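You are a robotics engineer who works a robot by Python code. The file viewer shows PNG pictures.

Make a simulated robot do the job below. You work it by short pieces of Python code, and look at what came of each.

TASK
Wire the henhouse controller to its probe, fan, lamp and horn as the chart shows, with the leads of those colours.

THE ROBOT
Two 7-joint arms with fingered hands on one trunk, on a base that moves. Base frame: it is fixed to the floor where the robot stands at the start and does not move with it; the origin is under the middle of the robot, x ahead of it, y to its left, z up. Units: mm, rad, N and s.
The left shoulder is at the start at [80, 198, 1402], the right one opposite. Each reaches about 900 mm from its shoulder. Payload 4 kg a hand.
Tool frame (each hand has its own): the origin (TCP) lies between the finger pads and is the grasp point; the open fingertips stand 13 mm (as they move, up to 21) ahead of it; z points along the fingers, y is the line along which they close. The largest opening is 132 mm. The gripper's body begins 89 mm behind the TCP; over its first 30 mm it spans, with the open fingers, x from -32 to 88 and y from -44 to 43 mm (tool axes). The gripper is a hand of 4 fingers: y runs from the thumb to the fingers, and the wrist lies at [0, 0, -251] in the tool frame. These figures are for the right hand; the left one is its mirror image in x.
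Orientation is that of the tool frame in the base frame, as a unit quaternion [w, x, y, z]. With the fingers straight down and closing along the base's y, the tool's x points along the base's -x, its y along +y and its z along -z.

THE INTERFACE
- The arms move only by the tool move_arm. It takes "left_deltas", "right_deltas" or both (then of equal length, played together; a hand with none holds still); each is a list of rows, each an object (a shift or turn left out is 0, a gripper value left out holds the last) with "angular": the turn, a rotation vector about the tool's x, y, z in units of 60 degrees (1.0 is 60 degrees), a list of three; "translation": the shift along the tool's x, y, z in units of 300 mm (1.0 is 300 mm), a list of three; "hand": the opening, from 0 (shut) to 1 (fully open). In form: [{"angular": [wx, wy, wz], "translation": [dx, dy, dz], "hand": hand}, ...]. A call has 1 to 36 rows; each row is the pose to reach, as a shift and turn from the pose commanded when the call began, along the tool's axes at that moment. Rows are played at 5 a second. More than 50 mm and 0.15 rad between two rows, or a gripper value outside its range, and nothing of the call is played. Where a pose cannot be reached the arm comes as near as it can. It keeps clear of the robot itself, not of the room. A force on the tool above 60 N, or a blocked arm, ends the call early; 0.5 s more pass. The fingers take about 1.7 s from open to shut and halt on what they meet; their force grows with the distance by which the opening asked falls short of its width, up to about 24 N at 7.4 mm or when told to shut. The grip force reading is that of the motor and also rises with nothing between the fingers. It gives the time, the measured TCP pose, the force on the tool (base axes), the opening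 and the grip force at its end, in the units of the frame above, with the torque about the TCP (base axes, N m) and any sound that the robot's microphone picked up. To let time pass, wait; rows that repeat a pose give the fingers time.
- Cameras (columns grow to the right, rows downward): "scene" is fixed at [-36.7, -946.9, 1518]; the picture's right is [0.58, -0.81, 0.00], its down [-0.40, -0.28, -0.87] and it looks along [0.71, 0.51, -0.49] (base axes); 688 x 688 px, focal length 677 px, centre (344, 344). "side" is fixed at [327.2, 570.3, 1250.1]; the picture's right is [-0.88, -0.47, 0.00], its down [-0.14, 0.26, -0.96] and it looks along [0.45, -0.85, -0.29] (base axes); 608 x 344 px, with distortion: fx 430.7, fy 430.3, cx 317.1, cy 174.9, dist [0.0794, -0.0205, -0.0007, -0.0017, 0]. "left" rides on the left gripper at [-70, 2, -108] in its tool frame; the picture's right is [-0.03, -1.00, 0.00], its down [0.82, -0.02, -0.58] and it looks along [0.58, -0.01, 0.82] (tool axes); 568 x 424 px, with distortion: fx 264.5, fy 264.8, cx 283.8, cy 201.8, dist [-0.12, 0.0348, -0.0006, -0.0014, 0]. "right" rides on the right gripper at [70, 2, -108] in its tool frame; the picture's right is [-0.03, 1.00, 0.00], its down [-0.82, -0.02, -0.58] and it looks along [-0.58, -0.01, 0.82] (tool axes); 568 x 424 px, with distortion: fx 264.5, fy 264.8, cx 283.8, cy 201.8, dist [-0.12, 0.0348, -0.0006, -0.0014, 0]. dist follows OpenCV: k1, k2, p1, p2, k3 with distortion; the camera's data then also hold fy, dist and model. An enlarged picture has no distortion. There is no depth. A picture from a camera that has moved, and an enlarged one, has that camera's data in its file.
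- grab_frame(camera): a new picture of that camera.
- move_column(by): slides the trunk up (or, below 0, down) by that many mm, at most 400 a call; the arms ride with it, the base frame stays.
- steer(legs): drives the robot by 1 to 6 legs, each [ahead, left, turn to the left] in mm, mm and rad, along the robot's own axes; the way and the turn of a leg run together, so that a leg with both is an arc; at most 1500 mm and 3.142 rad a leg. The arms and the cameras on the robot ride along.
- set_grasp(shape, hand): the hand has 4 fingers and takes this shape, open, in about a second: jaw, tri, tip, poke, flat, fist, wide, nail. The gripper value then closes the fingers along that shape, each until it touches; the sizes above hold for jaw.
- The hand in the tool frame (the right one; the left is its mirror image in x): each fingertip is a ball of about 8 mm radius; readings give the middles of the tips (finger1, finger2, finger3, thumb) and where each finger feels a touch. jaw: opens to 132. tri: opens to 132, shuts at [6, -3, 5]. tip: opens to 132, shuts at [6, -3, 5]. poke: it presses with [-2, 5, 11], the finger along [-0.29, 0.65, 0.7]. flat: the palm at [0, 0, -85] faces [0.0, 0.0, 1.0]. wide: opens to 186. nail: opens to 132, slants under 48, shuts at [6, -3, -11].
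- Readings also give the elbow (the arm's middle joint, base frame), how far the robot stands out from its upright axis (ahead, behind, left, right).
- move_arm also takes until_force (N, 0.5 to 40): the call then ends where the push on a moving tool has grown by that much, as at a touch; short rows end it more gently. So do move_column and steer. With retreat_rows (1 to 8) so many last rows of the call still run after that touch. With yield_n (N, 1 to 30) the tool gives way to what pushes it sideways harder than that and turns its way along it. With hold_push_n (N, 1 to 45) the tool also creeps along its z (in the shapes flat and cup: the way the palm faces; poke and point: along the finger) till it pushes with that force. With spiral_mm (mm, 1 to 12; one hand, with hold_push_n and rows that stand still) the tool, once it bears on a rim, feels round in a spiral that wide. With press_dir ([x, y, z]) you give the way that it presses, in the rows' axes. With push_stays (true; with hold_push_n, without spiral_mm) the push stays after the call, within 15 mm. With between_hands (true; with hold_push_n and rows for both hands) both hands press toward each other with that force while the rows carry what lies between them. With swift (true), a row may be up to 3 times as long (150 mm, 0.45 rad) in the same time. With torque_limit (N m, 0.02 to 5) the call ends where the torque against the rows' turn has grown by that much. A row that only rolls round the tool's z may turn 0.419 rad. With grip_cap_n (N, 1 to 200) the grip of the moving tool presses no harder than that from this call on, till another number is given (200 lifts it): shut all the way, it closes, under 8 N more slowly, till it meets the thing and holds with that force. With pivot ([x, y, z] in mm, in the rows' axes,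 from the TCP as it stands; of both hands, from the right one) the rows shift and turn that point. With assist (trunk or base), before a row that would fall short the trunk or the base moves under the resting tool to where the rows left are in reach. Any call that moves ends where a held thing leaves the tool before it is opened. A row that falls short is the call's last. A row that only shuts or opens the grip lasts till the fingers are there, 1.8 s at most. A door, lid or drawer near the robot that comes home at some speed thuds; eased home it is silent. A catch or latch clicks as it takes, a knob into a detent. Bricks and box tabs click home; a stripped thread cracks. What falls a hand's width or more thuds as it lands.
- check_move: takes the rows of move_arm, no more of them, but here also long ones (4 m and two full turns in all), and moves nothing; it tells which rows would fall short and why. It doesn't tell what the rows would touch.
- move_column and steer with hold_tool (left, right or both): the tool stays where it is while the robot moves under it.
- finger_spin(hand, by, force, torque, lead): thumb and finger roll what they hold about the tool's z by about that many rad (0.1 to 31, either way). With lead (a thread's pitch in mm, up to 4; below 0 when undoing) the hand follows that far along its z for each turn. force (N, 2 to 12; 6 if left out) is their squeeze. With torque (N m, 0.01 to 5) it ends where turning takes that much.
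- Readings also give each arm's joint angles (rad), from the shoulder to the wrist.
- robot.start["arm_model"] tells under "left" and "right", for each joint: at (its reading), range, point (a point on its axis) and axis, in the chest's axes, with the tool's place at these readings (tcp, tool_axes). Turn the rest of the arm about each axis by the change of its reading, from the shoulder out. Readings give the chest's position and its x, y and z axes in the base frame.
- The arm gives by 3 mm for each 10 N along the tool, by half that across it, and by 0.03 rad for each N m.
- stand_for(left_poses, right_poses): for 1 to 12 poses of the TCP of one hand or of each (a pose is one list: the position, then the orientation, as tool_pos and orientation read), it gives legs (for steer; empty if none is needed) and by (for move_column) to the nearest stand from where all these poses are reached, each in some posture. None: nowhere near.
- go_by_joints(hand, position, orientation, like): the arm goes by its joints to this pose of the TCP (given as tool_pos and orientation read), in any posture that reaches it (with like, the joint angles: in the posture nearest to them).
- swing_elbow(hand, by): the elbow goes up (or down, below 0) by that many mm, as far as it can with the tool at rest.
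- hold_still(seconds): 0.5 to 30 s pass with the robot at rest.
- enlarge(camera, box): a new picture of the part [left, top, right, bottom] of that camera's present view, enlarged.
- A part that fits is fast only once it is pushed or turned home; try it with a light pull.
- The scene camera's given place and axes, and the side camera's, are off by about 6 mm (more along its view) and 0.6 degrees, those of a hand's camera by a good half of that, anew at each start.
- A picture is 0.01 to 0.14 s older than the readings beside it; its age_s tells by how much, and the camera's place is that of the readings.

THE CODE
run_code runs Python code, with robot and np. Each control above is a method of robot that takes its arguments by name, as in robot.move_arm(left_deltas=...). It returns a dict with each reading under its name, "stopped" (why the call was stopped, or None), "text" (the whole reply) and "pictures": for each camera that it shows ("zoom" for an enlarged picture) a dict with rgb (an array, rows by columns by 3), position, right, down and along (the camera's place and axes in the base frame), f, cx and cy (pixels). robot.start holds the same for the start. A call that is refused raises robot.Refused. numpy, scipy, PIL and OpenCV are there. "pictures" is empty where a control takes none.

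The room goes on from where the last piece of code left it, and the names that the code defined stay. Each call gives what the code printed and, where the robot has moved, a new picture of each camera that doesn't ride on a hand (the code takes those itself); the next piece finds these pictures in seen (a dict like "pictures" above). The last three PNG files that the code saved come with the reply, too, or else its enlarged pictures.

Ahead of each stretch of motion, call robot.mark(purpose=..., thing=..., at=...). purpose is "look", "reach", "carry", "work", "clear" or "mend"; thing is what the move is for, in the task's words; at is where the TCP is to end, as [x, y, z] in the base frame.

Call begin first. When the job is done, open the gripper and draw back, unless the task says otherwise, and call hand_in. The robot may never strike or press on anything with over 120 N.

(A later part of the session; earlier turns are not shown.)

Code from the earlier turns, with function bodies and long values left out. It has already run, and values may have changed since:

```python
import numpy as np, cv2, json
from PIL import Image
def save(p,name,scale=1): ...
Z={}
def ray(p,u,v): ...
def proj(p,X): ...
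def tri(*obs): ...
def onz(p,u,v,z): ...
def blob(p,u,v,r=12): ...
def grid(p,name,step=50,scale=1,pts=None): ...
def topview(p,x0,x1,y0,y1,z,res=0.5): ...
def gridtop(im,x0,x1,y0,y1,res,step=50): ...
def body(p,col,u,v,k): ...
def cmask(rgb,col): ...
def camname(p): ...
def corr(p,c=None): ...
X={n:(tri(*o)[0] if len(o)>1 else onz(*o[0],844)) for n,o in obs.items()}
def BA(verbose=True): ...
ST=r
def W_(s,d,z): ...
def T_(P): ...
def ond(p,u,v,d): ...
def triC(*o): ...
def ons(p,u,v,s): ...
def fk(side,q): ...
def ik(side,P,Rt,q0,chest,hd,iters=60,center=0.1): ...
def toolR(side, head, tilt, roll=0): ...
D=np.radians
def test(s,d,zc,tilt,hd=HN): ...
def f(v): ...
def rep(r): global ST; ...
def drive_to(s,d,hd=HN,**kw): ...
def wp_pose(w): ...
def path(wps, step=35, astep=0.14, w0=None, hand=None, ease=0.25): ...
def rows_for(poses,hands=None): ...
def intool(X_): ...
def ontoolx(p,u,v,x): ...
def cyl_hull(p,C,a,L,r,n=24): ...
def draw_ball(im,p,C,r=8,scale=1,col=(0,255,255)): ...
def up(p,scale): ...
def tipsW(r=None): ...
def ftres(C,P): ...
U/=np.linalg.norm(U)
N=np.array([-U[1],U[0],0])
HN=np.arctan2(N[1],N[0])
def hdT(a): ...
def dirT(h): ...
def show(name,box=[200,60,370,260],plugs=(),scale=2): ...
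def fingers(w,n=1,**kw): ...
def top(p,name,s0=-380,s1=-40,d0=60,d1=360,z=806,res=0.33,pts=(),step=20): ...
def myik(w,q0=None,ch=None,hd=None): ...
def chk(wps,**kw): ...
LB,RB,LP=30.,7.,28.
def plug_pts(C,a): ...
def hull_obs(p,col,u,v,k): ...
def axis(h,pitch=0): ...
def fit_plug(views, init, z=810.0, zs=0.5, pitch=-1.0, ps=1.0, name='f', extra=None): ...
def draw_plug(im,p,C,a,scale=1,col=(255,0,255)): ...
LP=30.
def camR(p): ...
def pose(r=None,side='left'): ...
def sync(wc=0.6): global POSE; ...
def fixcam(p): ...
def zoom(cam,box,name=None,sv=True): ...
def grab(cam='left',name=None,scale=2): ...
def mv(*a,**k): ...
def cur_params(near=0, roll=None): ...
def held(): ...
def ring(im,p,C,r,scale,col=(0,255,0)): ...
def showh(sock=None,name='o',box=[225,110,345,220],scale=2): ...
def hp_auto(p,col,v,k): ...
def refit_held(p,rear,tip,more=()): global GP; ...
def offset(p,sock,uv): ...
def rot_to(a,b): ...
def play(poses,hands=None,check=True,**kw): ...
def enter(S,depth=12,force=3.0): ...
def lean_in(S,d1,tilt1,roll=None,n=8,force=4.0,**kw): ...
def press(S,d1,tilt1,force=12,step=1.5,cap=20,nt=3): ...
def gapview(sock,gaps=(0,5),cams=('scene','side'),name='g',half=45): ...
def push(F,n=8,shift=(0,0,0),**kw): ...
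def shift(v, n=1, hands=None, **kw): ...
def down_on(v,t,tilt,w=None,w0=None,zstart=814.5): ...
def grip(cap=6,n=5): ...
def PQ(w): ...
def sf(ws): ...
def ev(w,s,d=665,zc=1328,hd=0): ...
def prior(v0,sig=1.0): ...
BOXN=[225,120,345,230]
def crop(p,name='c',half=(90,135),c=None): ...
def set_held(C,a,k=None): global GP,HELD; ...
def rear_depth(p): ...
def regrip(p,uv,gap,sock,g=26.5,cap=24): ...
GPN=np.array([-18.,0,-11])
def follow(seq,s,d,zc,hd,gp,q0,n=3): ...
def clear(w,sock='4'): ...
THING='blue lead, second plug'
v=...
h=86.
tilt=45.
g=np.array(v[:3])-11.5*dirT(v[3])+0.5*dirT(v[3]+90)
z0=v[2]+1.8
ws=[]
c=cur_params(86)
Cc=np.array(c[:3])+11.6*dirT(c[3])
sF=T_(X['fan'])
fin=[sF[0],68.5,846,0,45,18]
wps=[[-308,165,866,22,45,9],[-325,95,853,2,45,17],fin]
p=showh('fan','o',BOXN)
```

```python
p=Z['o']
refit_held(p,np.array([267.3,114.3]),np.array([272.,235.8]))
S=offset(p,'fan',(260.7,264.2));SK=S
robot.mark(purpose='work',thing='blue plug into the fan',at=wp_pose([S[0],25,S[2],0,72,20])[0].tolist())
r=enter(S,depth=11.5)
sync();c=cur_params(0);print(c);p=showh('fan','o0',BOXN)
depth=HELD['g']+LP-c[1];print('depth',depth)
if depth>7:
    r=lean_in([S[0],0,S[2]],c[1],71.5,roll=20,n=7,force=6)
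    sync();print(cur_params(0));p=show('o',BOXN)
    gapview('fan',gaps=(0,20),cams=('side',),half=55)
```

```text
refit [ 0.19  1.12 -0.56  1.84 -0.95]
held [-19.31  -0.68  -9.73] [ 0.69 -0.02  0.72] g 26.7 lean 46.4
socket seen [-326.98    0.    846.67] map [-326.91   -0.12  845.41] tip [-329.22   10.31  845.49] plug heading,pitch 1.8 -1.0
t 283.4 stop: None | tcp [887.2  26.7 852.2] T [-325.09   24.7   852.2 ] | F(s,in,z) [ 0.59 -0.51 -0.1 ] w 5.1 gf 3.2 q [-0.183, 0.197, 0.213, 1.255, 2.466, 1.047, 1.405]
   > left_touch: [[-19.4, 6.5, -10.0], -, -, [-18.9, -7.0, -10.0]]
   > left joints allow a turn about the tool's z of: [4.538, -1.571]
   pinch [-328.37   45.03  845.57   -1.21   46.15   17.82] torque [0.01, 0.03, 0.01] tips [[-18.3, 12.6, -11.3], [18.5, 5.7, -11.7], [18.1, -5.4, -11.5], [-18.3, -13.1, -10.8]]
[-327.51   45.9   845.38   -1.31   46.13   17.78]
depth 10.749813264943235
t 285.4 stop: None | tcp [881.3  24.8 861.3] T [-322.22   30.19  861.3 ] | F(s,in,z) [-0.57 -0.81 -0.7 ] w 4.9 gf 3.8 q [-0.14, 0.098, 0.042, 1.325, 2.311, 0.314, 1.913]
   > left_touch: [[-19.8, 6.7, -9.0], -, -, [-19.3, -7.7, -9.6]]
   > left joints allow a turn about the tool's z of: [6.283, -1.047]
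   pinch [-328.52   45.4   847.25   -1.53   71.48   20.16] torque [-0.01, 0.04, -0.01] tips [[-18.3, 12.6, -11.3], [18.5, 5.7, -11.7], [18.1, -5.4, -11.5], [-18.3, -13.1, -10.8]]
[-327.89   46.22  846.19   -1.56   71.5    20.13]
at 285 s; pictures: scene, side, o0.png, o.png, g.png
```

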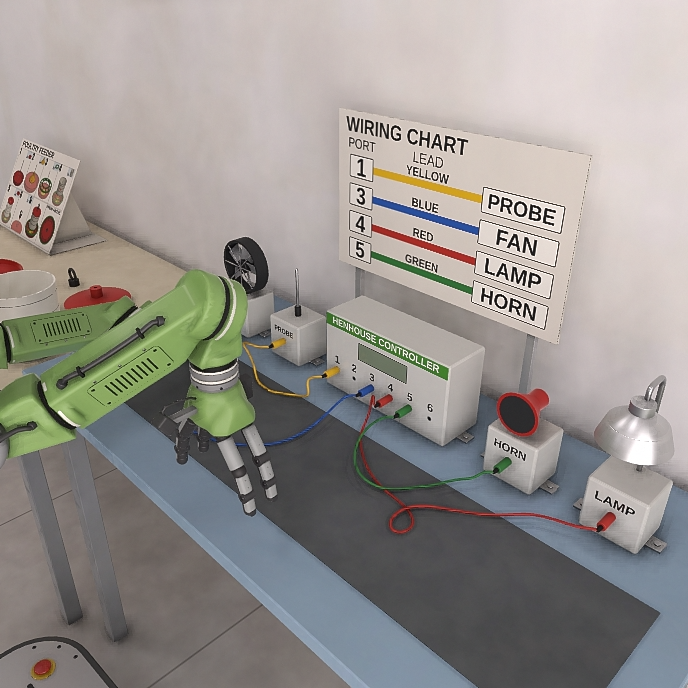

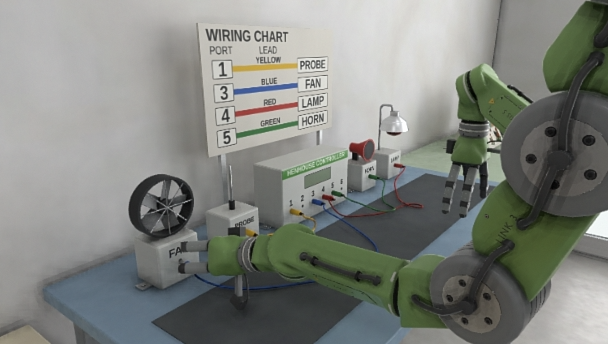

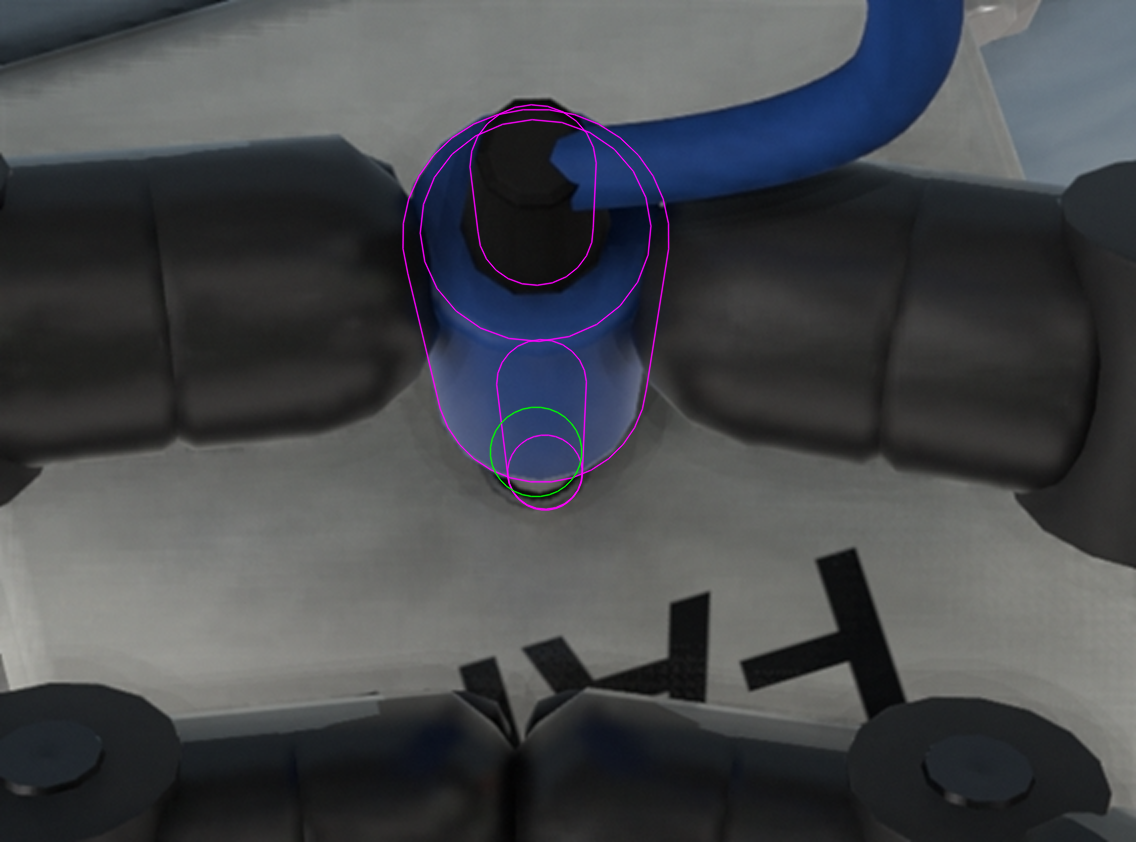

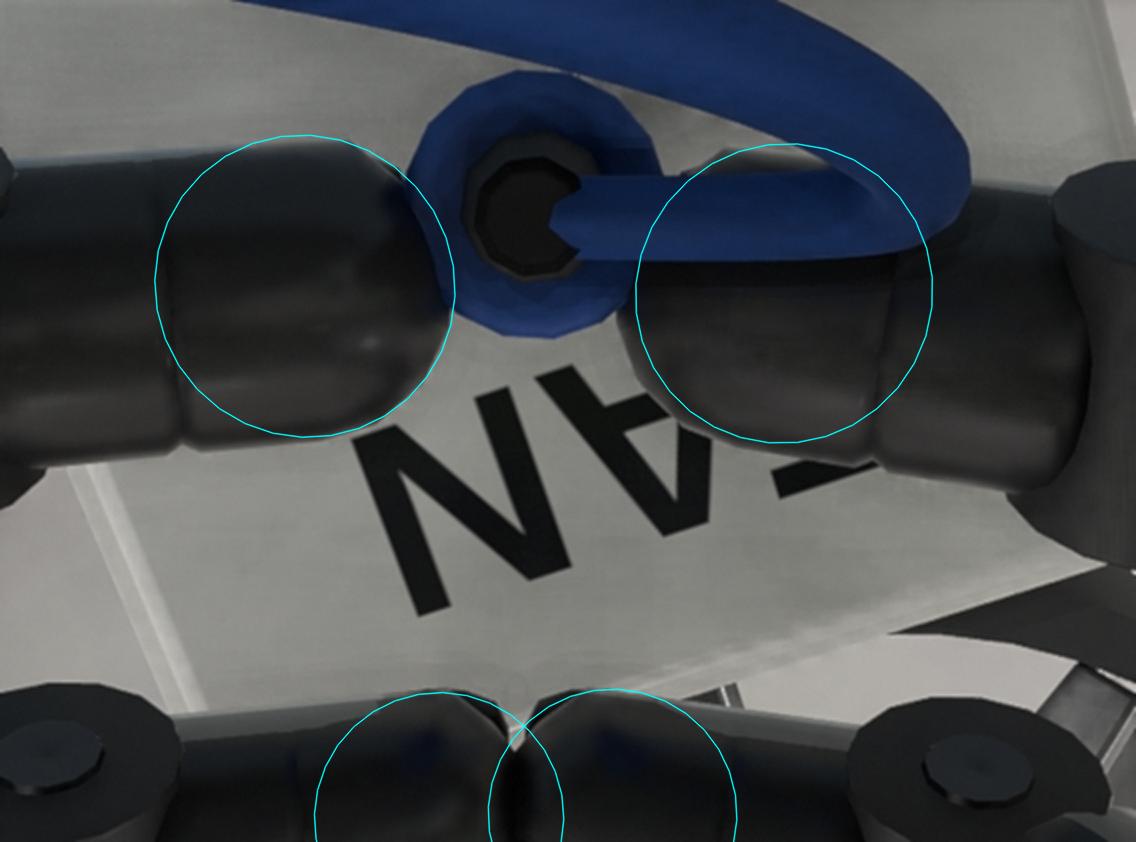

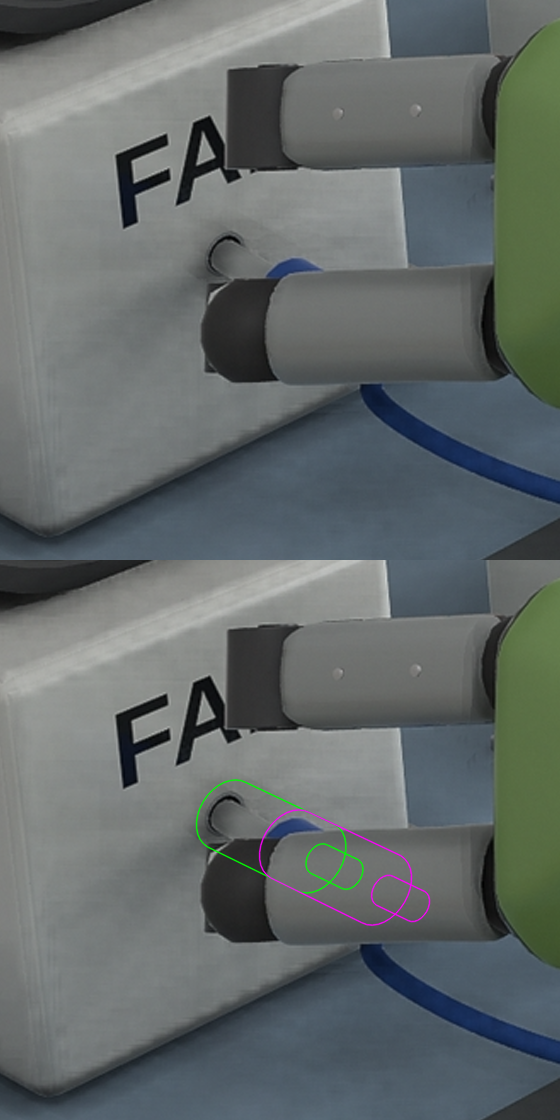

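```python
p=Z['o'];P,Rm=pose();c=cur_params(0);gap=c[1]-HELD['g']
Rr=ond(p,267,102,gap+LB);a=(W_(*S)-Rr);a/=np.linalg.norm(a);at=Rm.T@a;cc=Rm.T@(Rr-P)
e=GPN-cc;off=e-(e@at)*at;print('rear',T_(Rr),'gap',gap,'along',e@at,'off',off)
ow=Rm@off;dv=-np.array([ow@U,0,ow[2]]);print(dv)
def tr(v): return (Rm.T@(U*v[0]-N*v[1]+np.array([0,0,v[2]]))/300).tolist()
adv=np.array([0,-2.0,0]);fin_=adv+0.85*dv
rows=[{'translation':tr(adv*0.5)},{'translation':tr(adv)},{'translation':tr(adv)},{'translation':tr(adv),'hand':19/132},{'translation':tr(adv+0.4*dv),'hand':19/132},{'translation':tr(fin_),'hand':19/132}]
r=rep(robot.move_arm(left_deltas=rows,grip_cap_n=6))
GP=GPN.copy();sync();print(cur_params(0));p=show('o',BOXN)
gapview('fan',gaps=(0,18),cams=('side',),half=55)
```

```text
rear [-328.79   49.57  843.61] gap 19.57034132990288 along 2.840899804702216 off [ 3.88  0.58 -1.56]
[-1.98 -0.   -3.72]
t 287.9 stop: None | tcp [883.3  27.  857.6] T [-324.73   28.59  857.6 ] | F(s,in,z) [ 0.26 -0.36 -0.4 ] w 19.0 gf 0.1 q [-0.136, 0.11, 0.035, 1.311, 2.299, 0.304, 1.93]
   > left joints allow a turn about the tool's z of: [6.283, -1.047]
[-329.27   45.56  844.78   -1.44   71.53   20.13]
at 288 s; pictures: scene, side, o.png, g.png
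```

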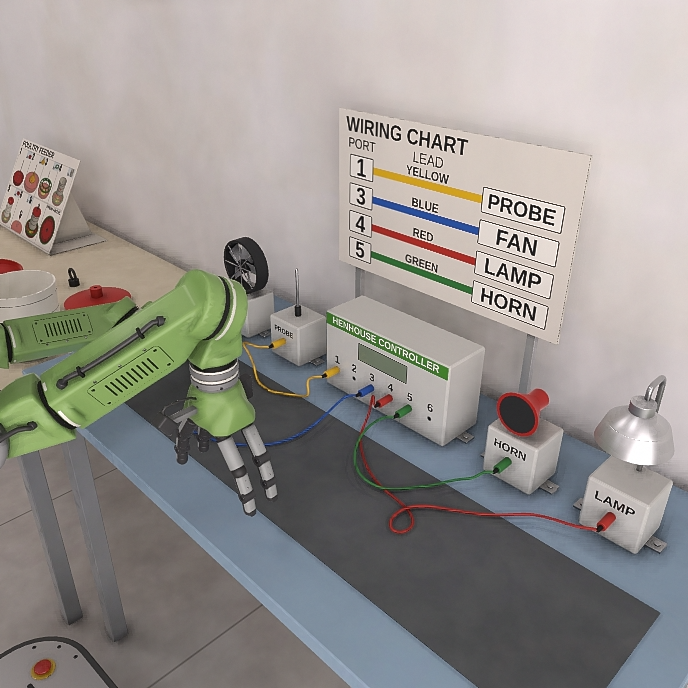

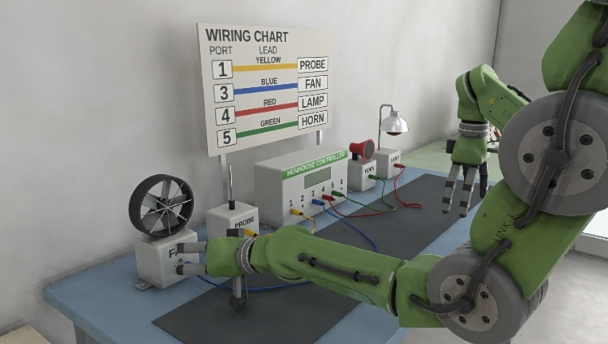

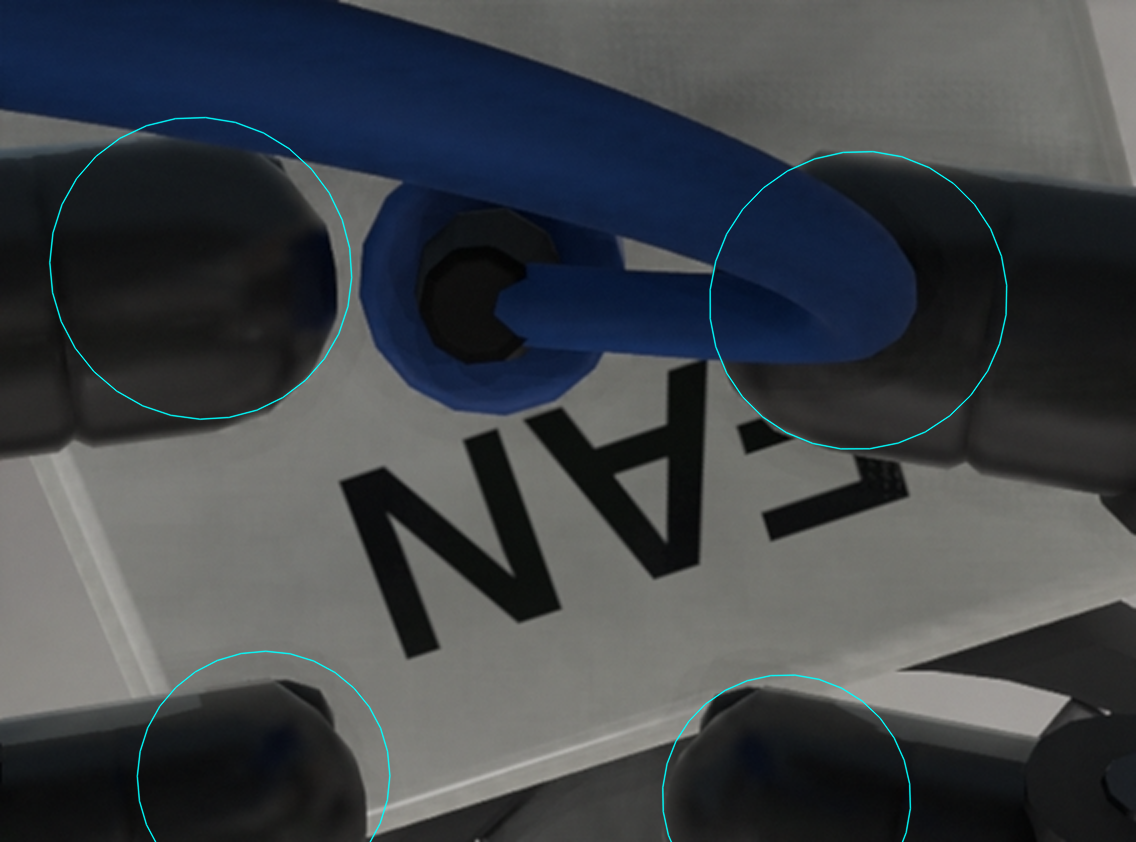

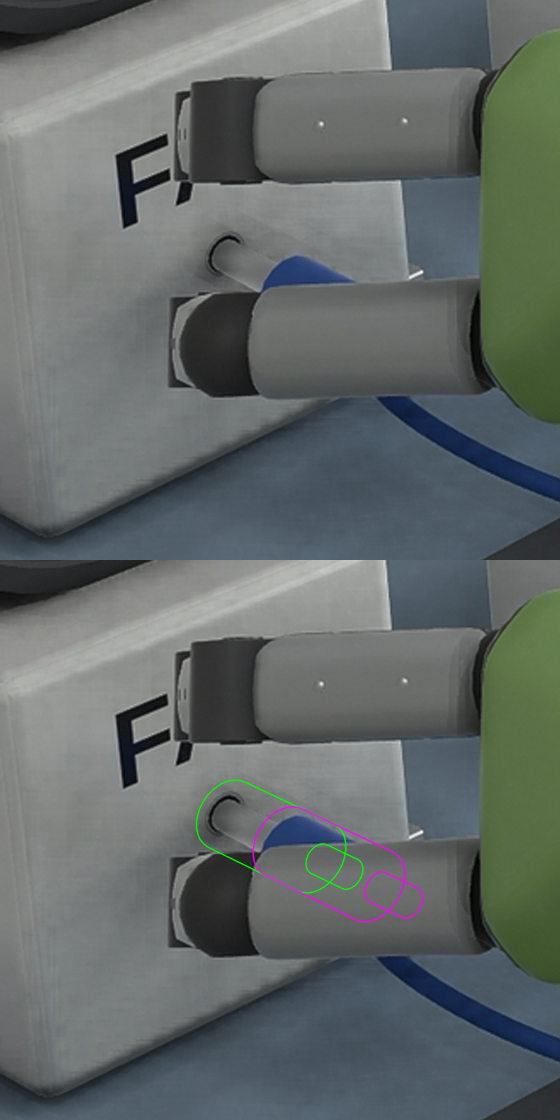

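```python
r=fingers(0,n=5,grip_cap_n=24)
p=show('o0',BOXN)
assert r['left_width']>2.5 and r['left_gripper_force']>6
r=push(22,19,shift=(1.8,0,1.8))
print(r.get('heard'))
sync();print(cur_params(0));p=show('o',BOXN)
gapview('fan',gaps=(0,5),cams=('side',),half=55)
```

```text
t 289.4 stop: None | tcp [883.2  27.  857.5] T [-324.71   28.69  857.5 ] | F(s,in,z) [ 0.22 -0.67  0.1 ] w 4.3 gf 23.8 q [-0.136, 0.11, 0.035, 1.311, 2.3, 0.302, 1.93]
   > left_touch: [[-18.4, 7.3, -8.2], -, -, [-16.8, -6.4, -9.0]]
   > left joints allow a turn about the tool's z of: [6.283, -1.047]
   tips [[-17.5, 13.1, -10.7], [18.4, 4.8, -11.6], [18.0, -5.5, -11.7], [-17.8, -11.8, -12.0]]
t 293.4 stop: None | tcp [907.3  21.  856.9] T [-322.87    3.92  856.9 ] | F(s,in,z) [ -2.47 -21.73   3.3 ] w 5.2 gf 23.7 q [-0.136, 0.223, 0.007, 1.199, 2.257, 0.3, 1.977]
   > left_touch: [[-17.4, 6.7, -8.3], -, -, [-15.7, -6.9, -6.6]]
   > left joints allow a turn about the tool's z of: [6.283, -1.047]
   > heard: snap
   pinch [-327.89   20.13  844.36   -1.42   70.74   20.21] torque [0.09, 0.25, 0.14] tips [[-17.8, 11.5, -13.3], [18.4, 4.8, -11.6], [18.0, -5.5, -11.7], [-17.8, -11.8, -12.0]]
snap
[-327.72   20.35  845.01   -1.4    70.72   20.18]
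at 293 s; pictures: scene, side, o0.png, o.png, g.png
```

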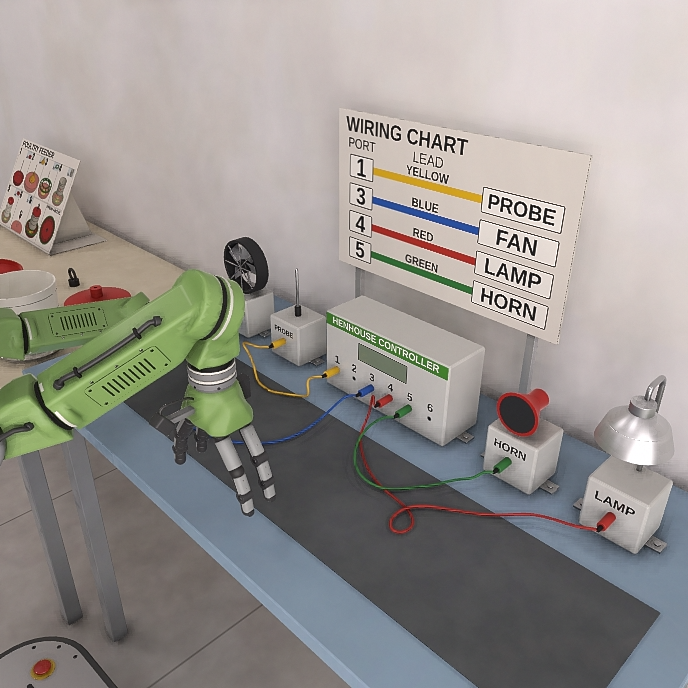

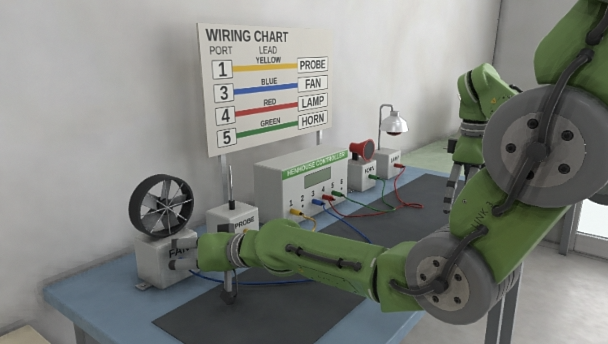

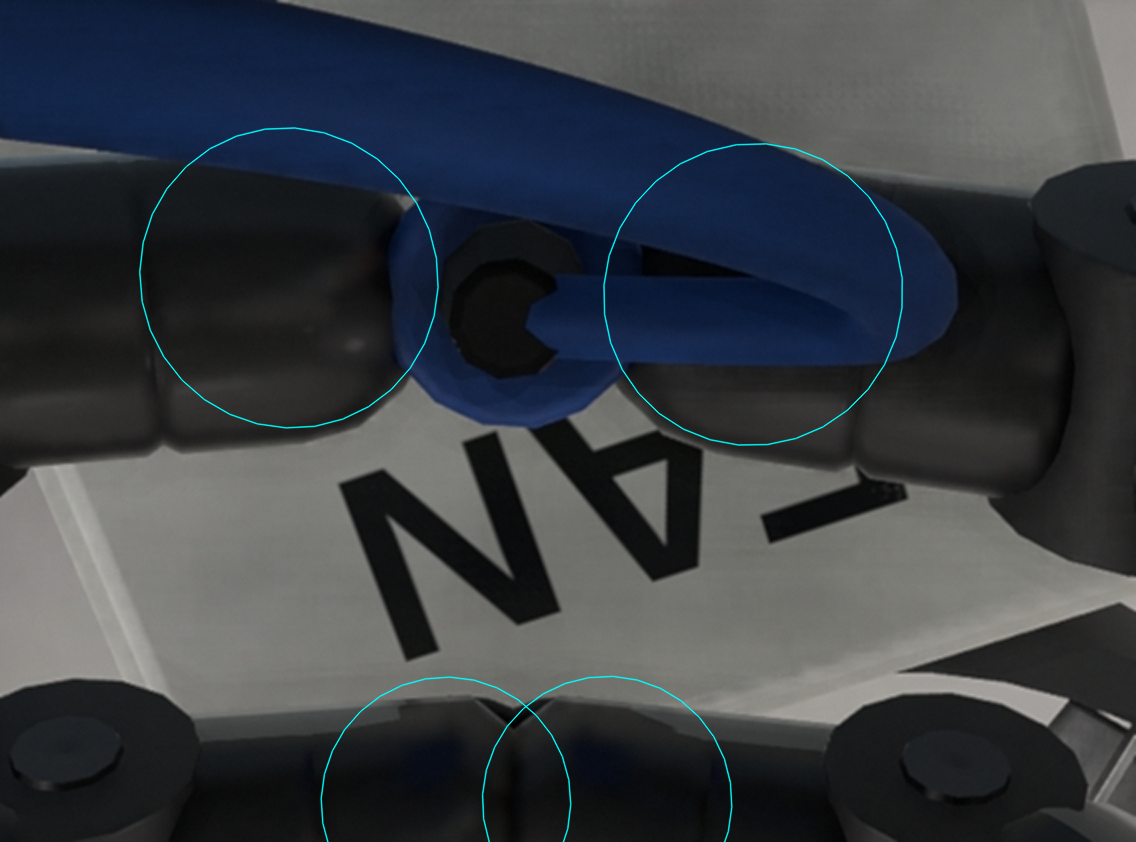

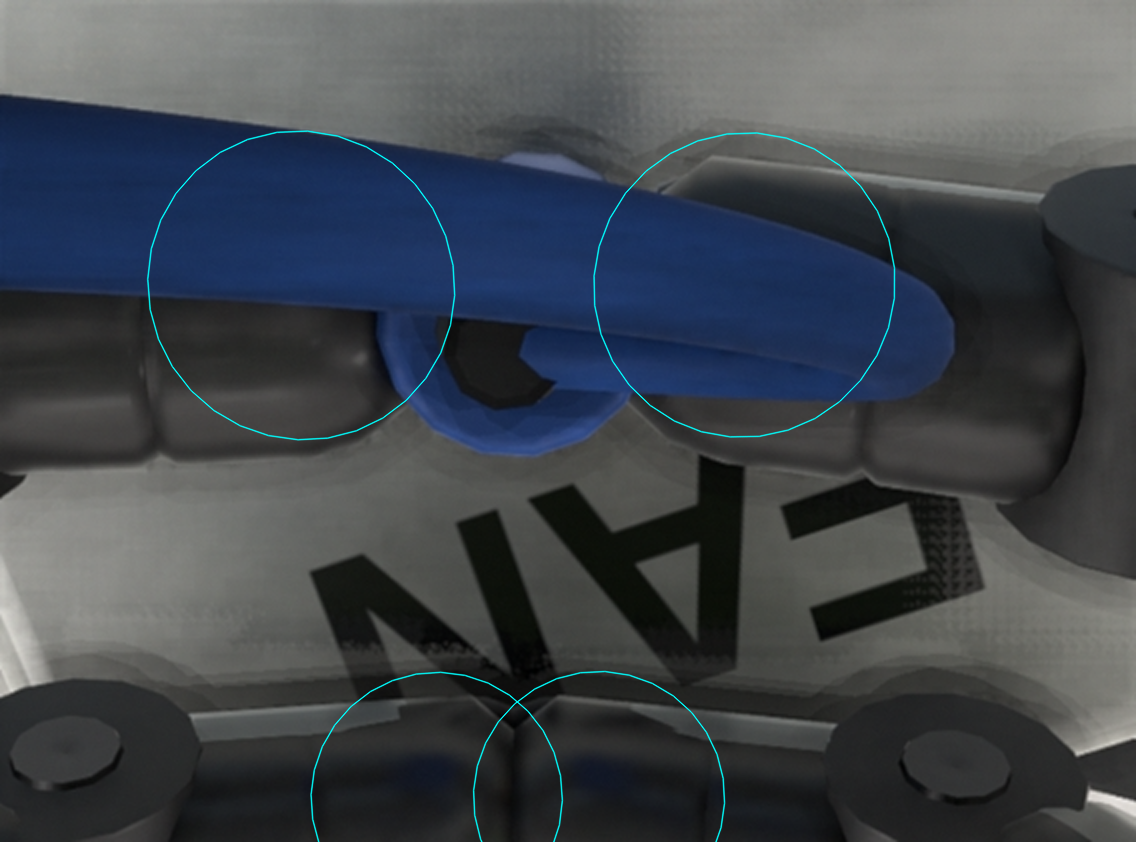

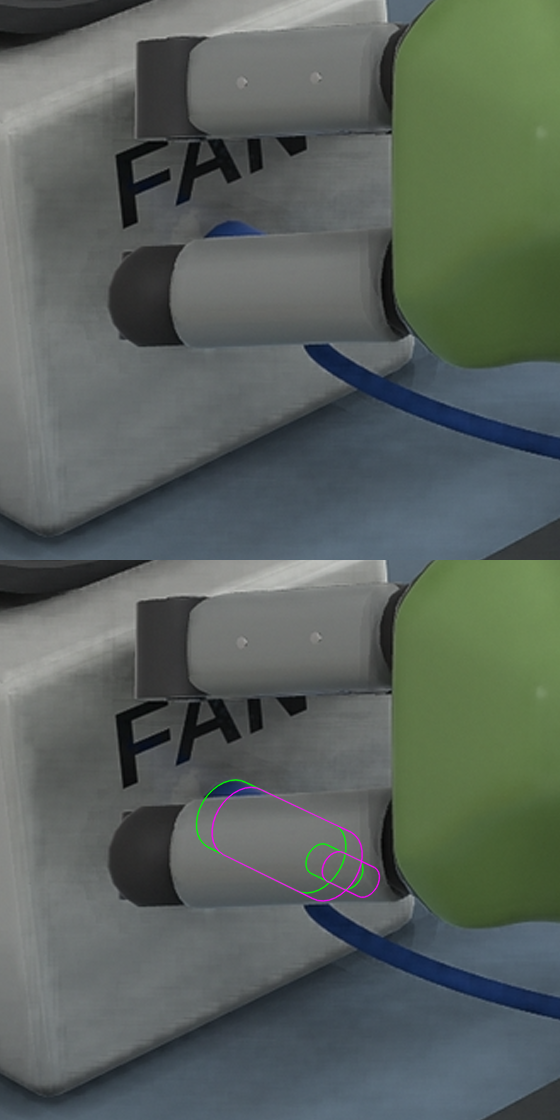

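```python
P,Rm=pose()
robot.mark(purpose='work',thing='blue plug in the fan',at=(P-N*2).tolist())
r=shift((0,17.5,0),4)
gapview('fan',gaps=(0,5),cams=('side',),half=55)
p=grab('left','l',2)
```

```text
t 294.5 stop: None | tcp [904.1  20.4 858.4] T [-321.74    6.98  858.4 ] | F(s,in,z) [-0.69  4.04 -1.3 ] w 2.3 gf 24.8 q [-0.134, 0.183, 0.021, 1.239, 2.271, 0.291, 1.965]
   > left_touch: [[-17.9, 7.7, -10.4], -, -, [-17.4, -6.8, -7.9]]
   > left joints allow a turn about the tool's z of: [6.283, -1.047]
   pinch [-326.84   22.99  845.66   -1.53   71.48   20.16] torque [-0.02, -0.04, 0.0] tips [[-17.9, 12.0, -10.9], [18.4, 4.8, -11.6], [18.0, -5.5, -11.7], [-17.9, -12.1, -10.8]]
at 295 s; pictures: scene, side, g.png, l.png
```

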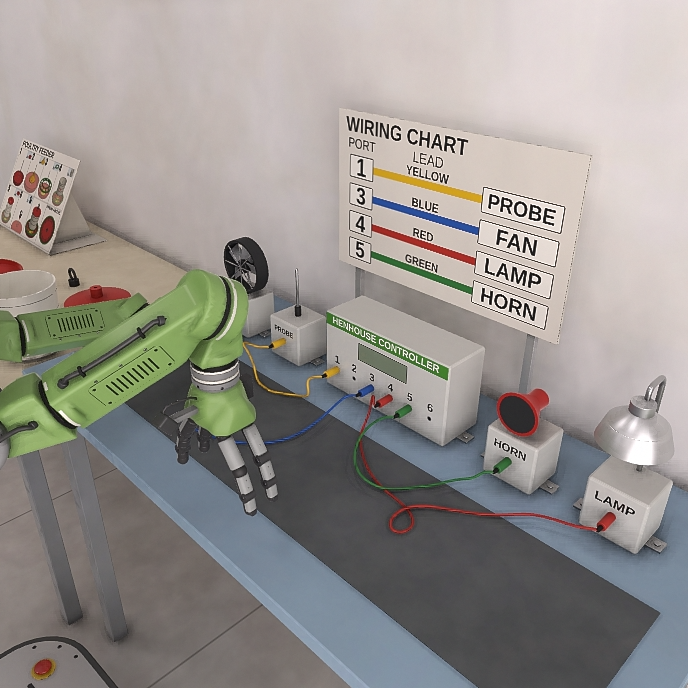

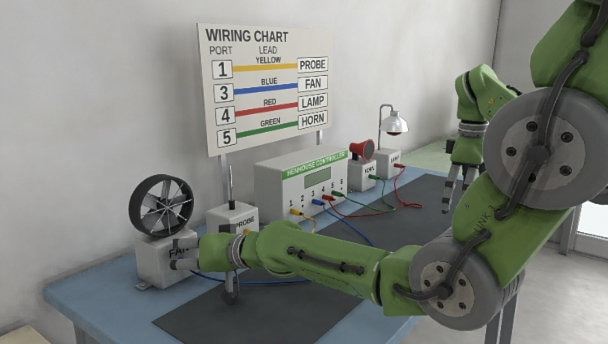

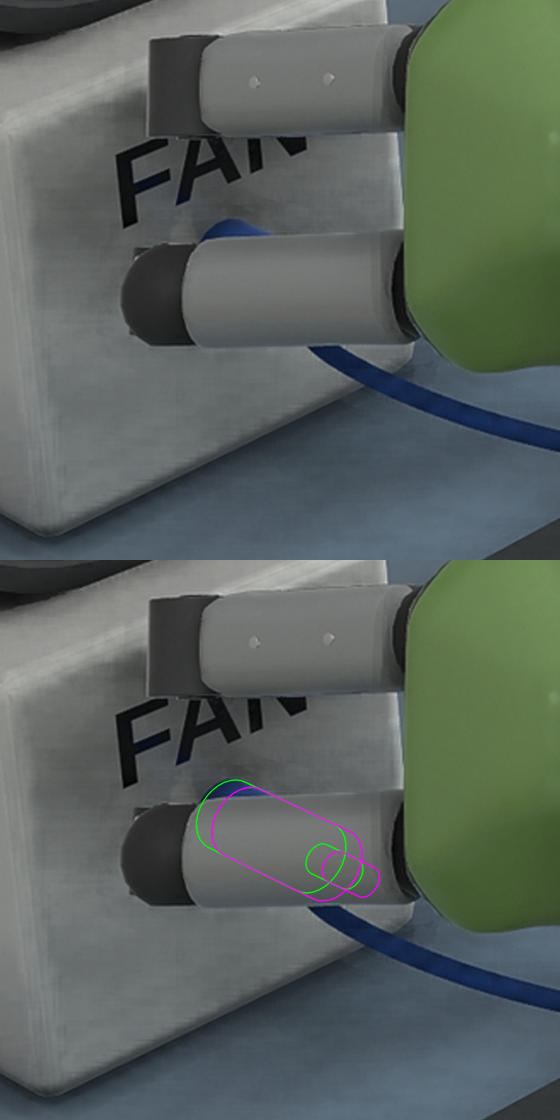

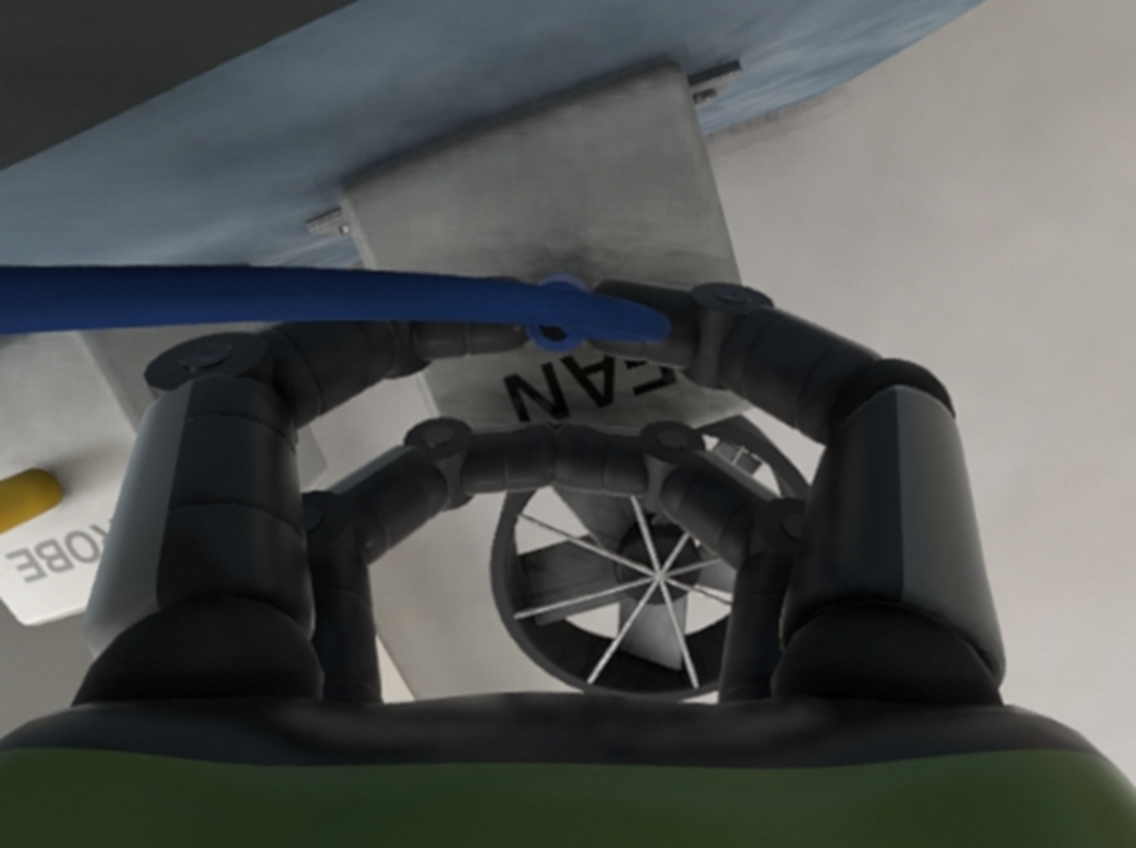

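```python
wps=[[-321,38,868,-1,66,19],[-315,90,900,3,56,14],[-305,240,985,12,42,4]]
robot.mark(purpose='clear',thing='blue plug in the fan',at=wp_pose(wps[-1])[0].tolist())
fingers(24,grip_cap_n=6)
mv(wps,hand=(24/132,1.0),step=28,astep=0.11)
def tiles(items,name):
    ims=[]
    for sock,cam in items:
        gapview(sock,gaps=(0,),cams=(cam,),half=42,name='tmp')
        im=np.array(Image.open('tmp.png'))[560:];im=cv2.resize(im,(400,400),interpolation=cv2.INTER_AREA)
        cv2.putText(im,sock+' '+cam,(6,390),0,0.7,(255,255,0),2);ims.append(im)
    Image.fromarray(np.concatenate([np.concatenate(ims[i:i+4],1) for i in range(0,len(ims),4)],0)).save(name+'.png')
names=['fan','probe','1','3','4','5','horn','lamp']
tiles([(n,'side') for n in names],'a')
a=Image.open('a.png').copy()
tiles([(n,'scene') for n in names],'b')
a.save('a.png')
```

```text
t 296.4 stop: None | tcp [903.7  20.6 860.5] T [-321.87    7.4   860.5 ] | F(s,in,z) [-0.12  0.69  0.4 ] w 23.8 gf 0.1 q [-0.134, 0.183, 0.024, 1.237, 2.279, 0.293, 1.958]
   > left joints allow a turn about the tool's z of: [6.283, -1.047]
   tips [[-17.9, 20.2, -10.7], [18.2, 20.0, -10.6], [17.8, -20.5, -11.3], [-17.4, -20.3, -11.0]]
t 299.2 stop: None | tcp [690.1  43.7 986.8] T [-308.56  221.84  986.8 ] | F(s,in,z) [-0.91  0.55  0.2 ] w 132.1 gf 0.3 q [-0.325, -0.412, 0.628, 1.991, 2.166, 1.89, 1.314]
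   > left joints allow a turn about the tool's z of: [4.538, -1.745]
   pinch [-304.63  242.2   982.92   11.63   42.05    3.69] rows 11
at 299 s; pictures: scene, side, tmp.png, b.png, a.png
```

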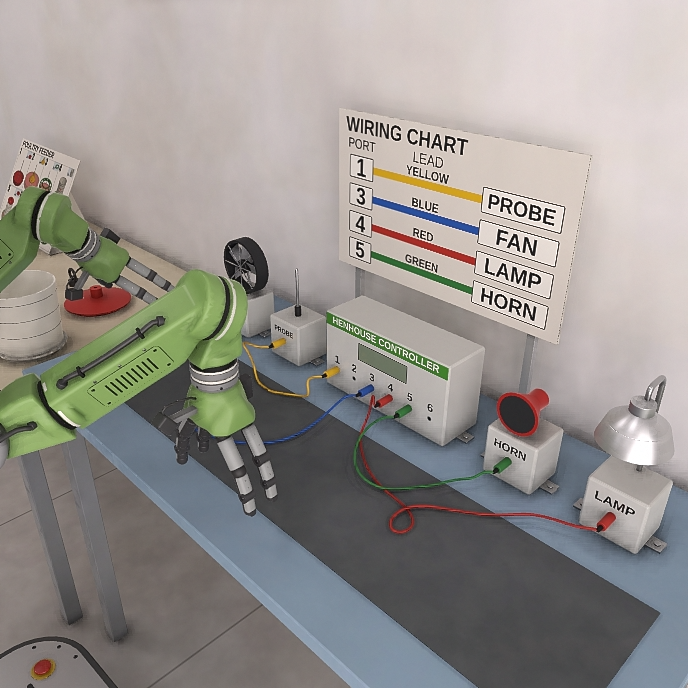

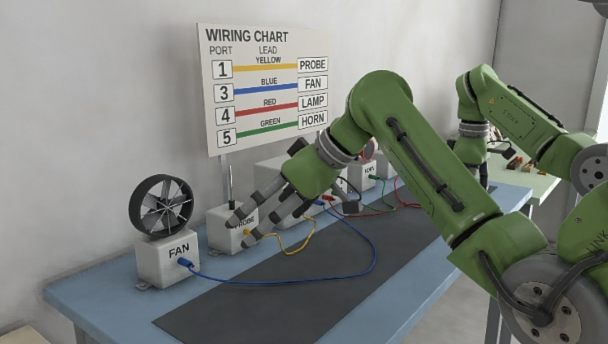

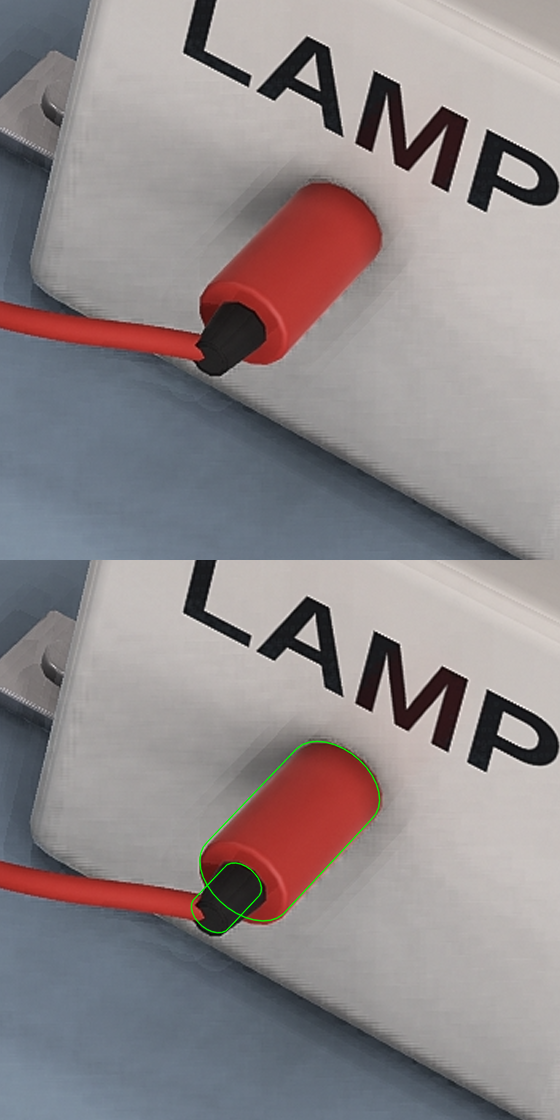

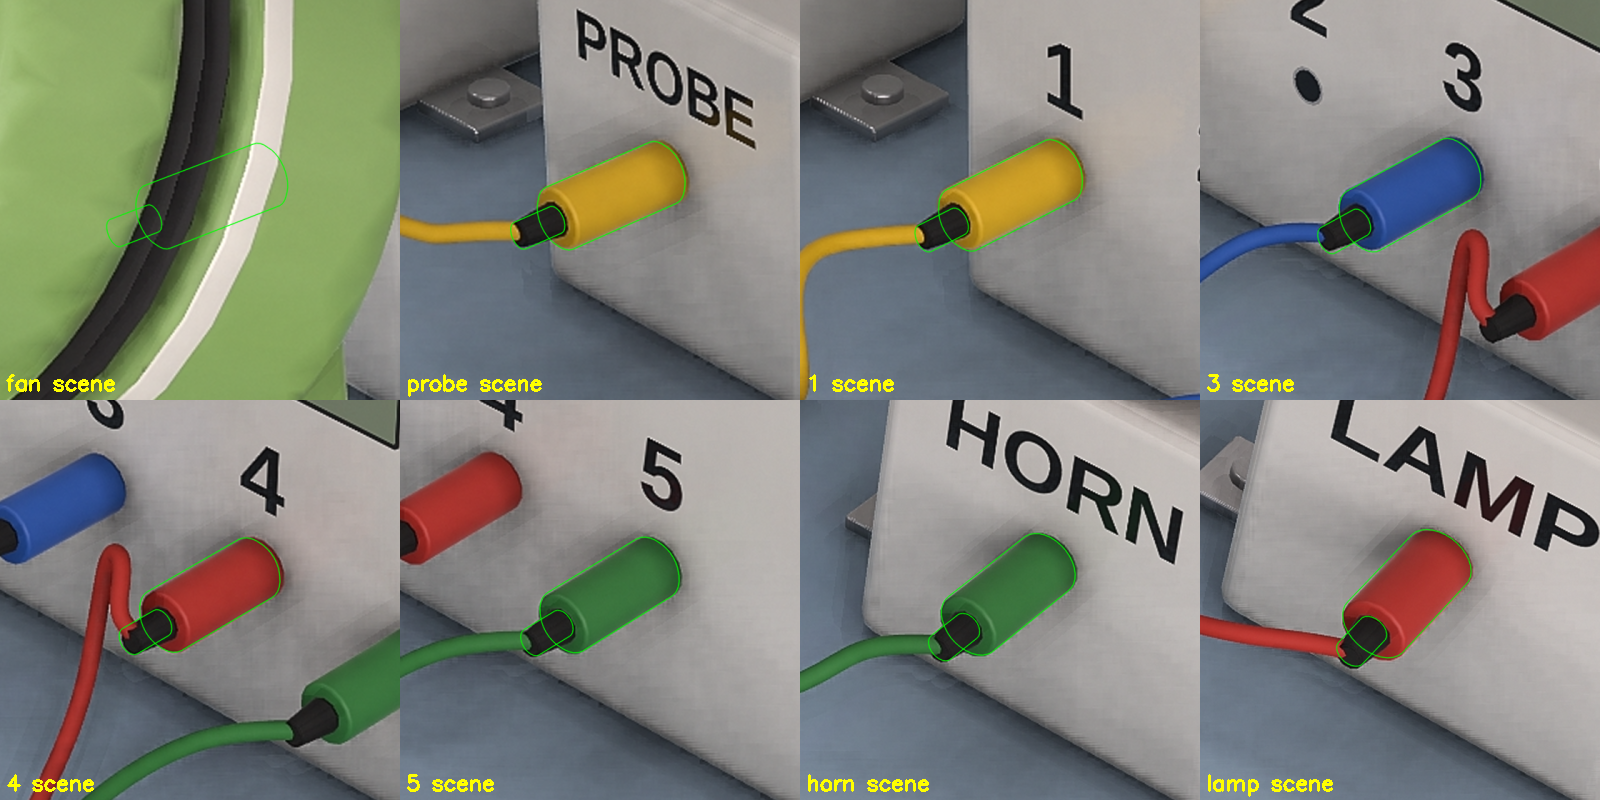

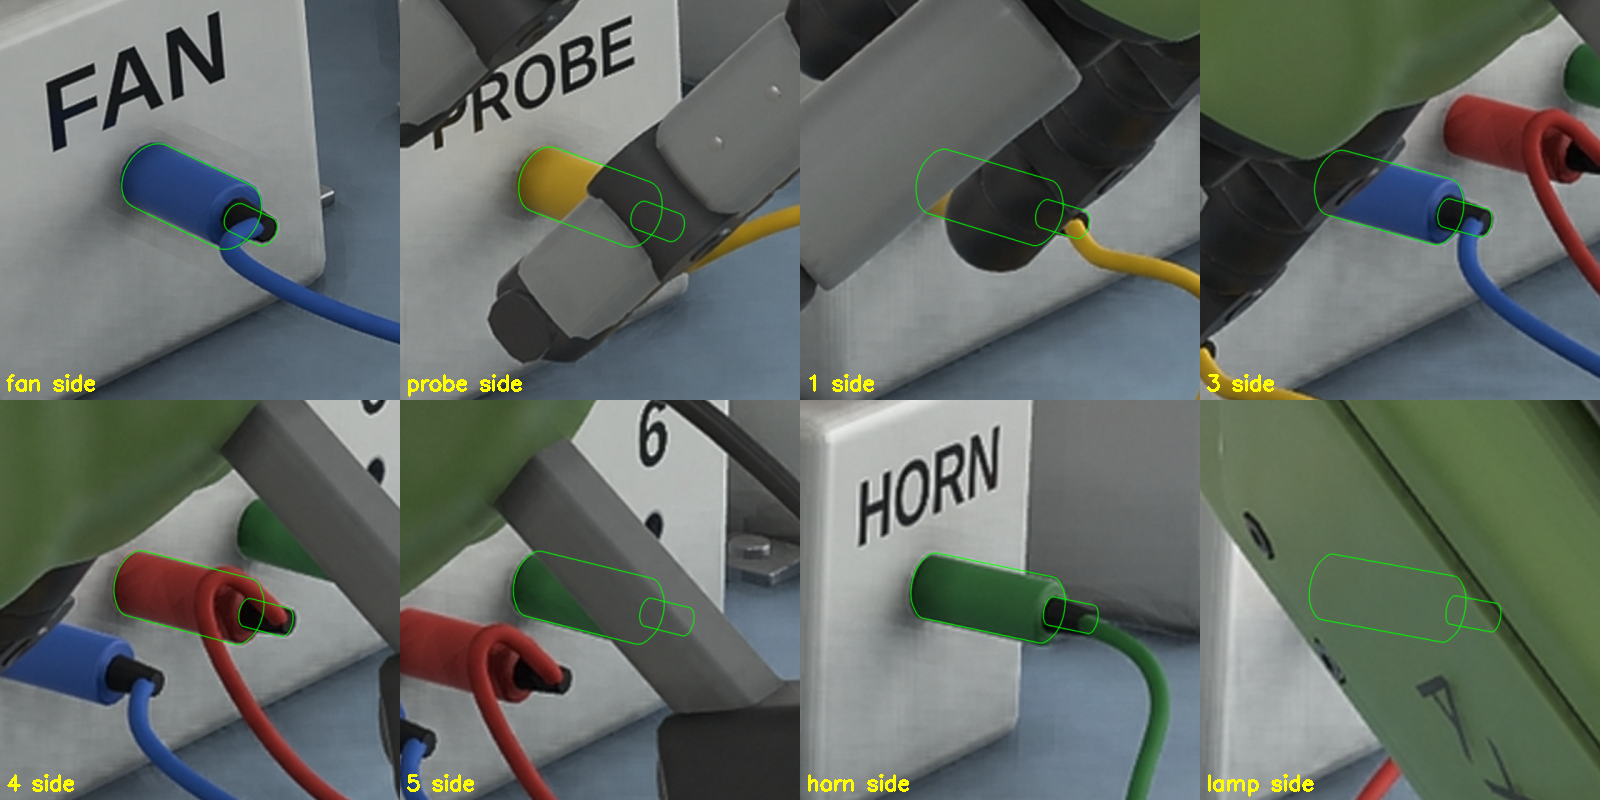

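```python
p=zoom('scene',[320,90,660,560],'chart')
print(ST['left_touch'] if 'left_touch' in ST else None,ST.get('right_touch'),T_(ST['right_tool_pos']),T_(ST['left_tool_pos']),ST['left_ft_force'],ST['right_ft_force'])
```

```text
None None [167.26 377.51 910.8 ] [-308.56  221.84  986.8 ] [0.7, 0.8, 0.2] [0.4, 0.1, -0.5]
at 299 s; pictures: chart.png
```

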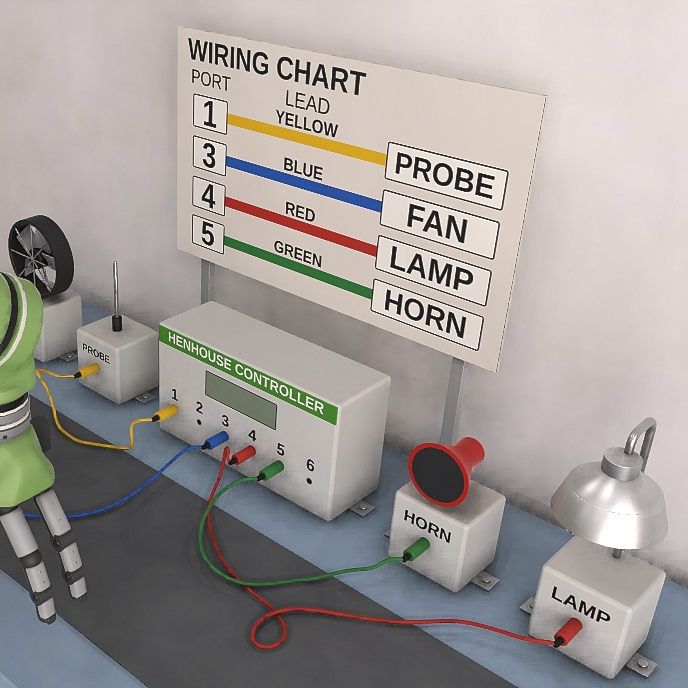

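Request:
hand_in()

```text
Handed in.
```

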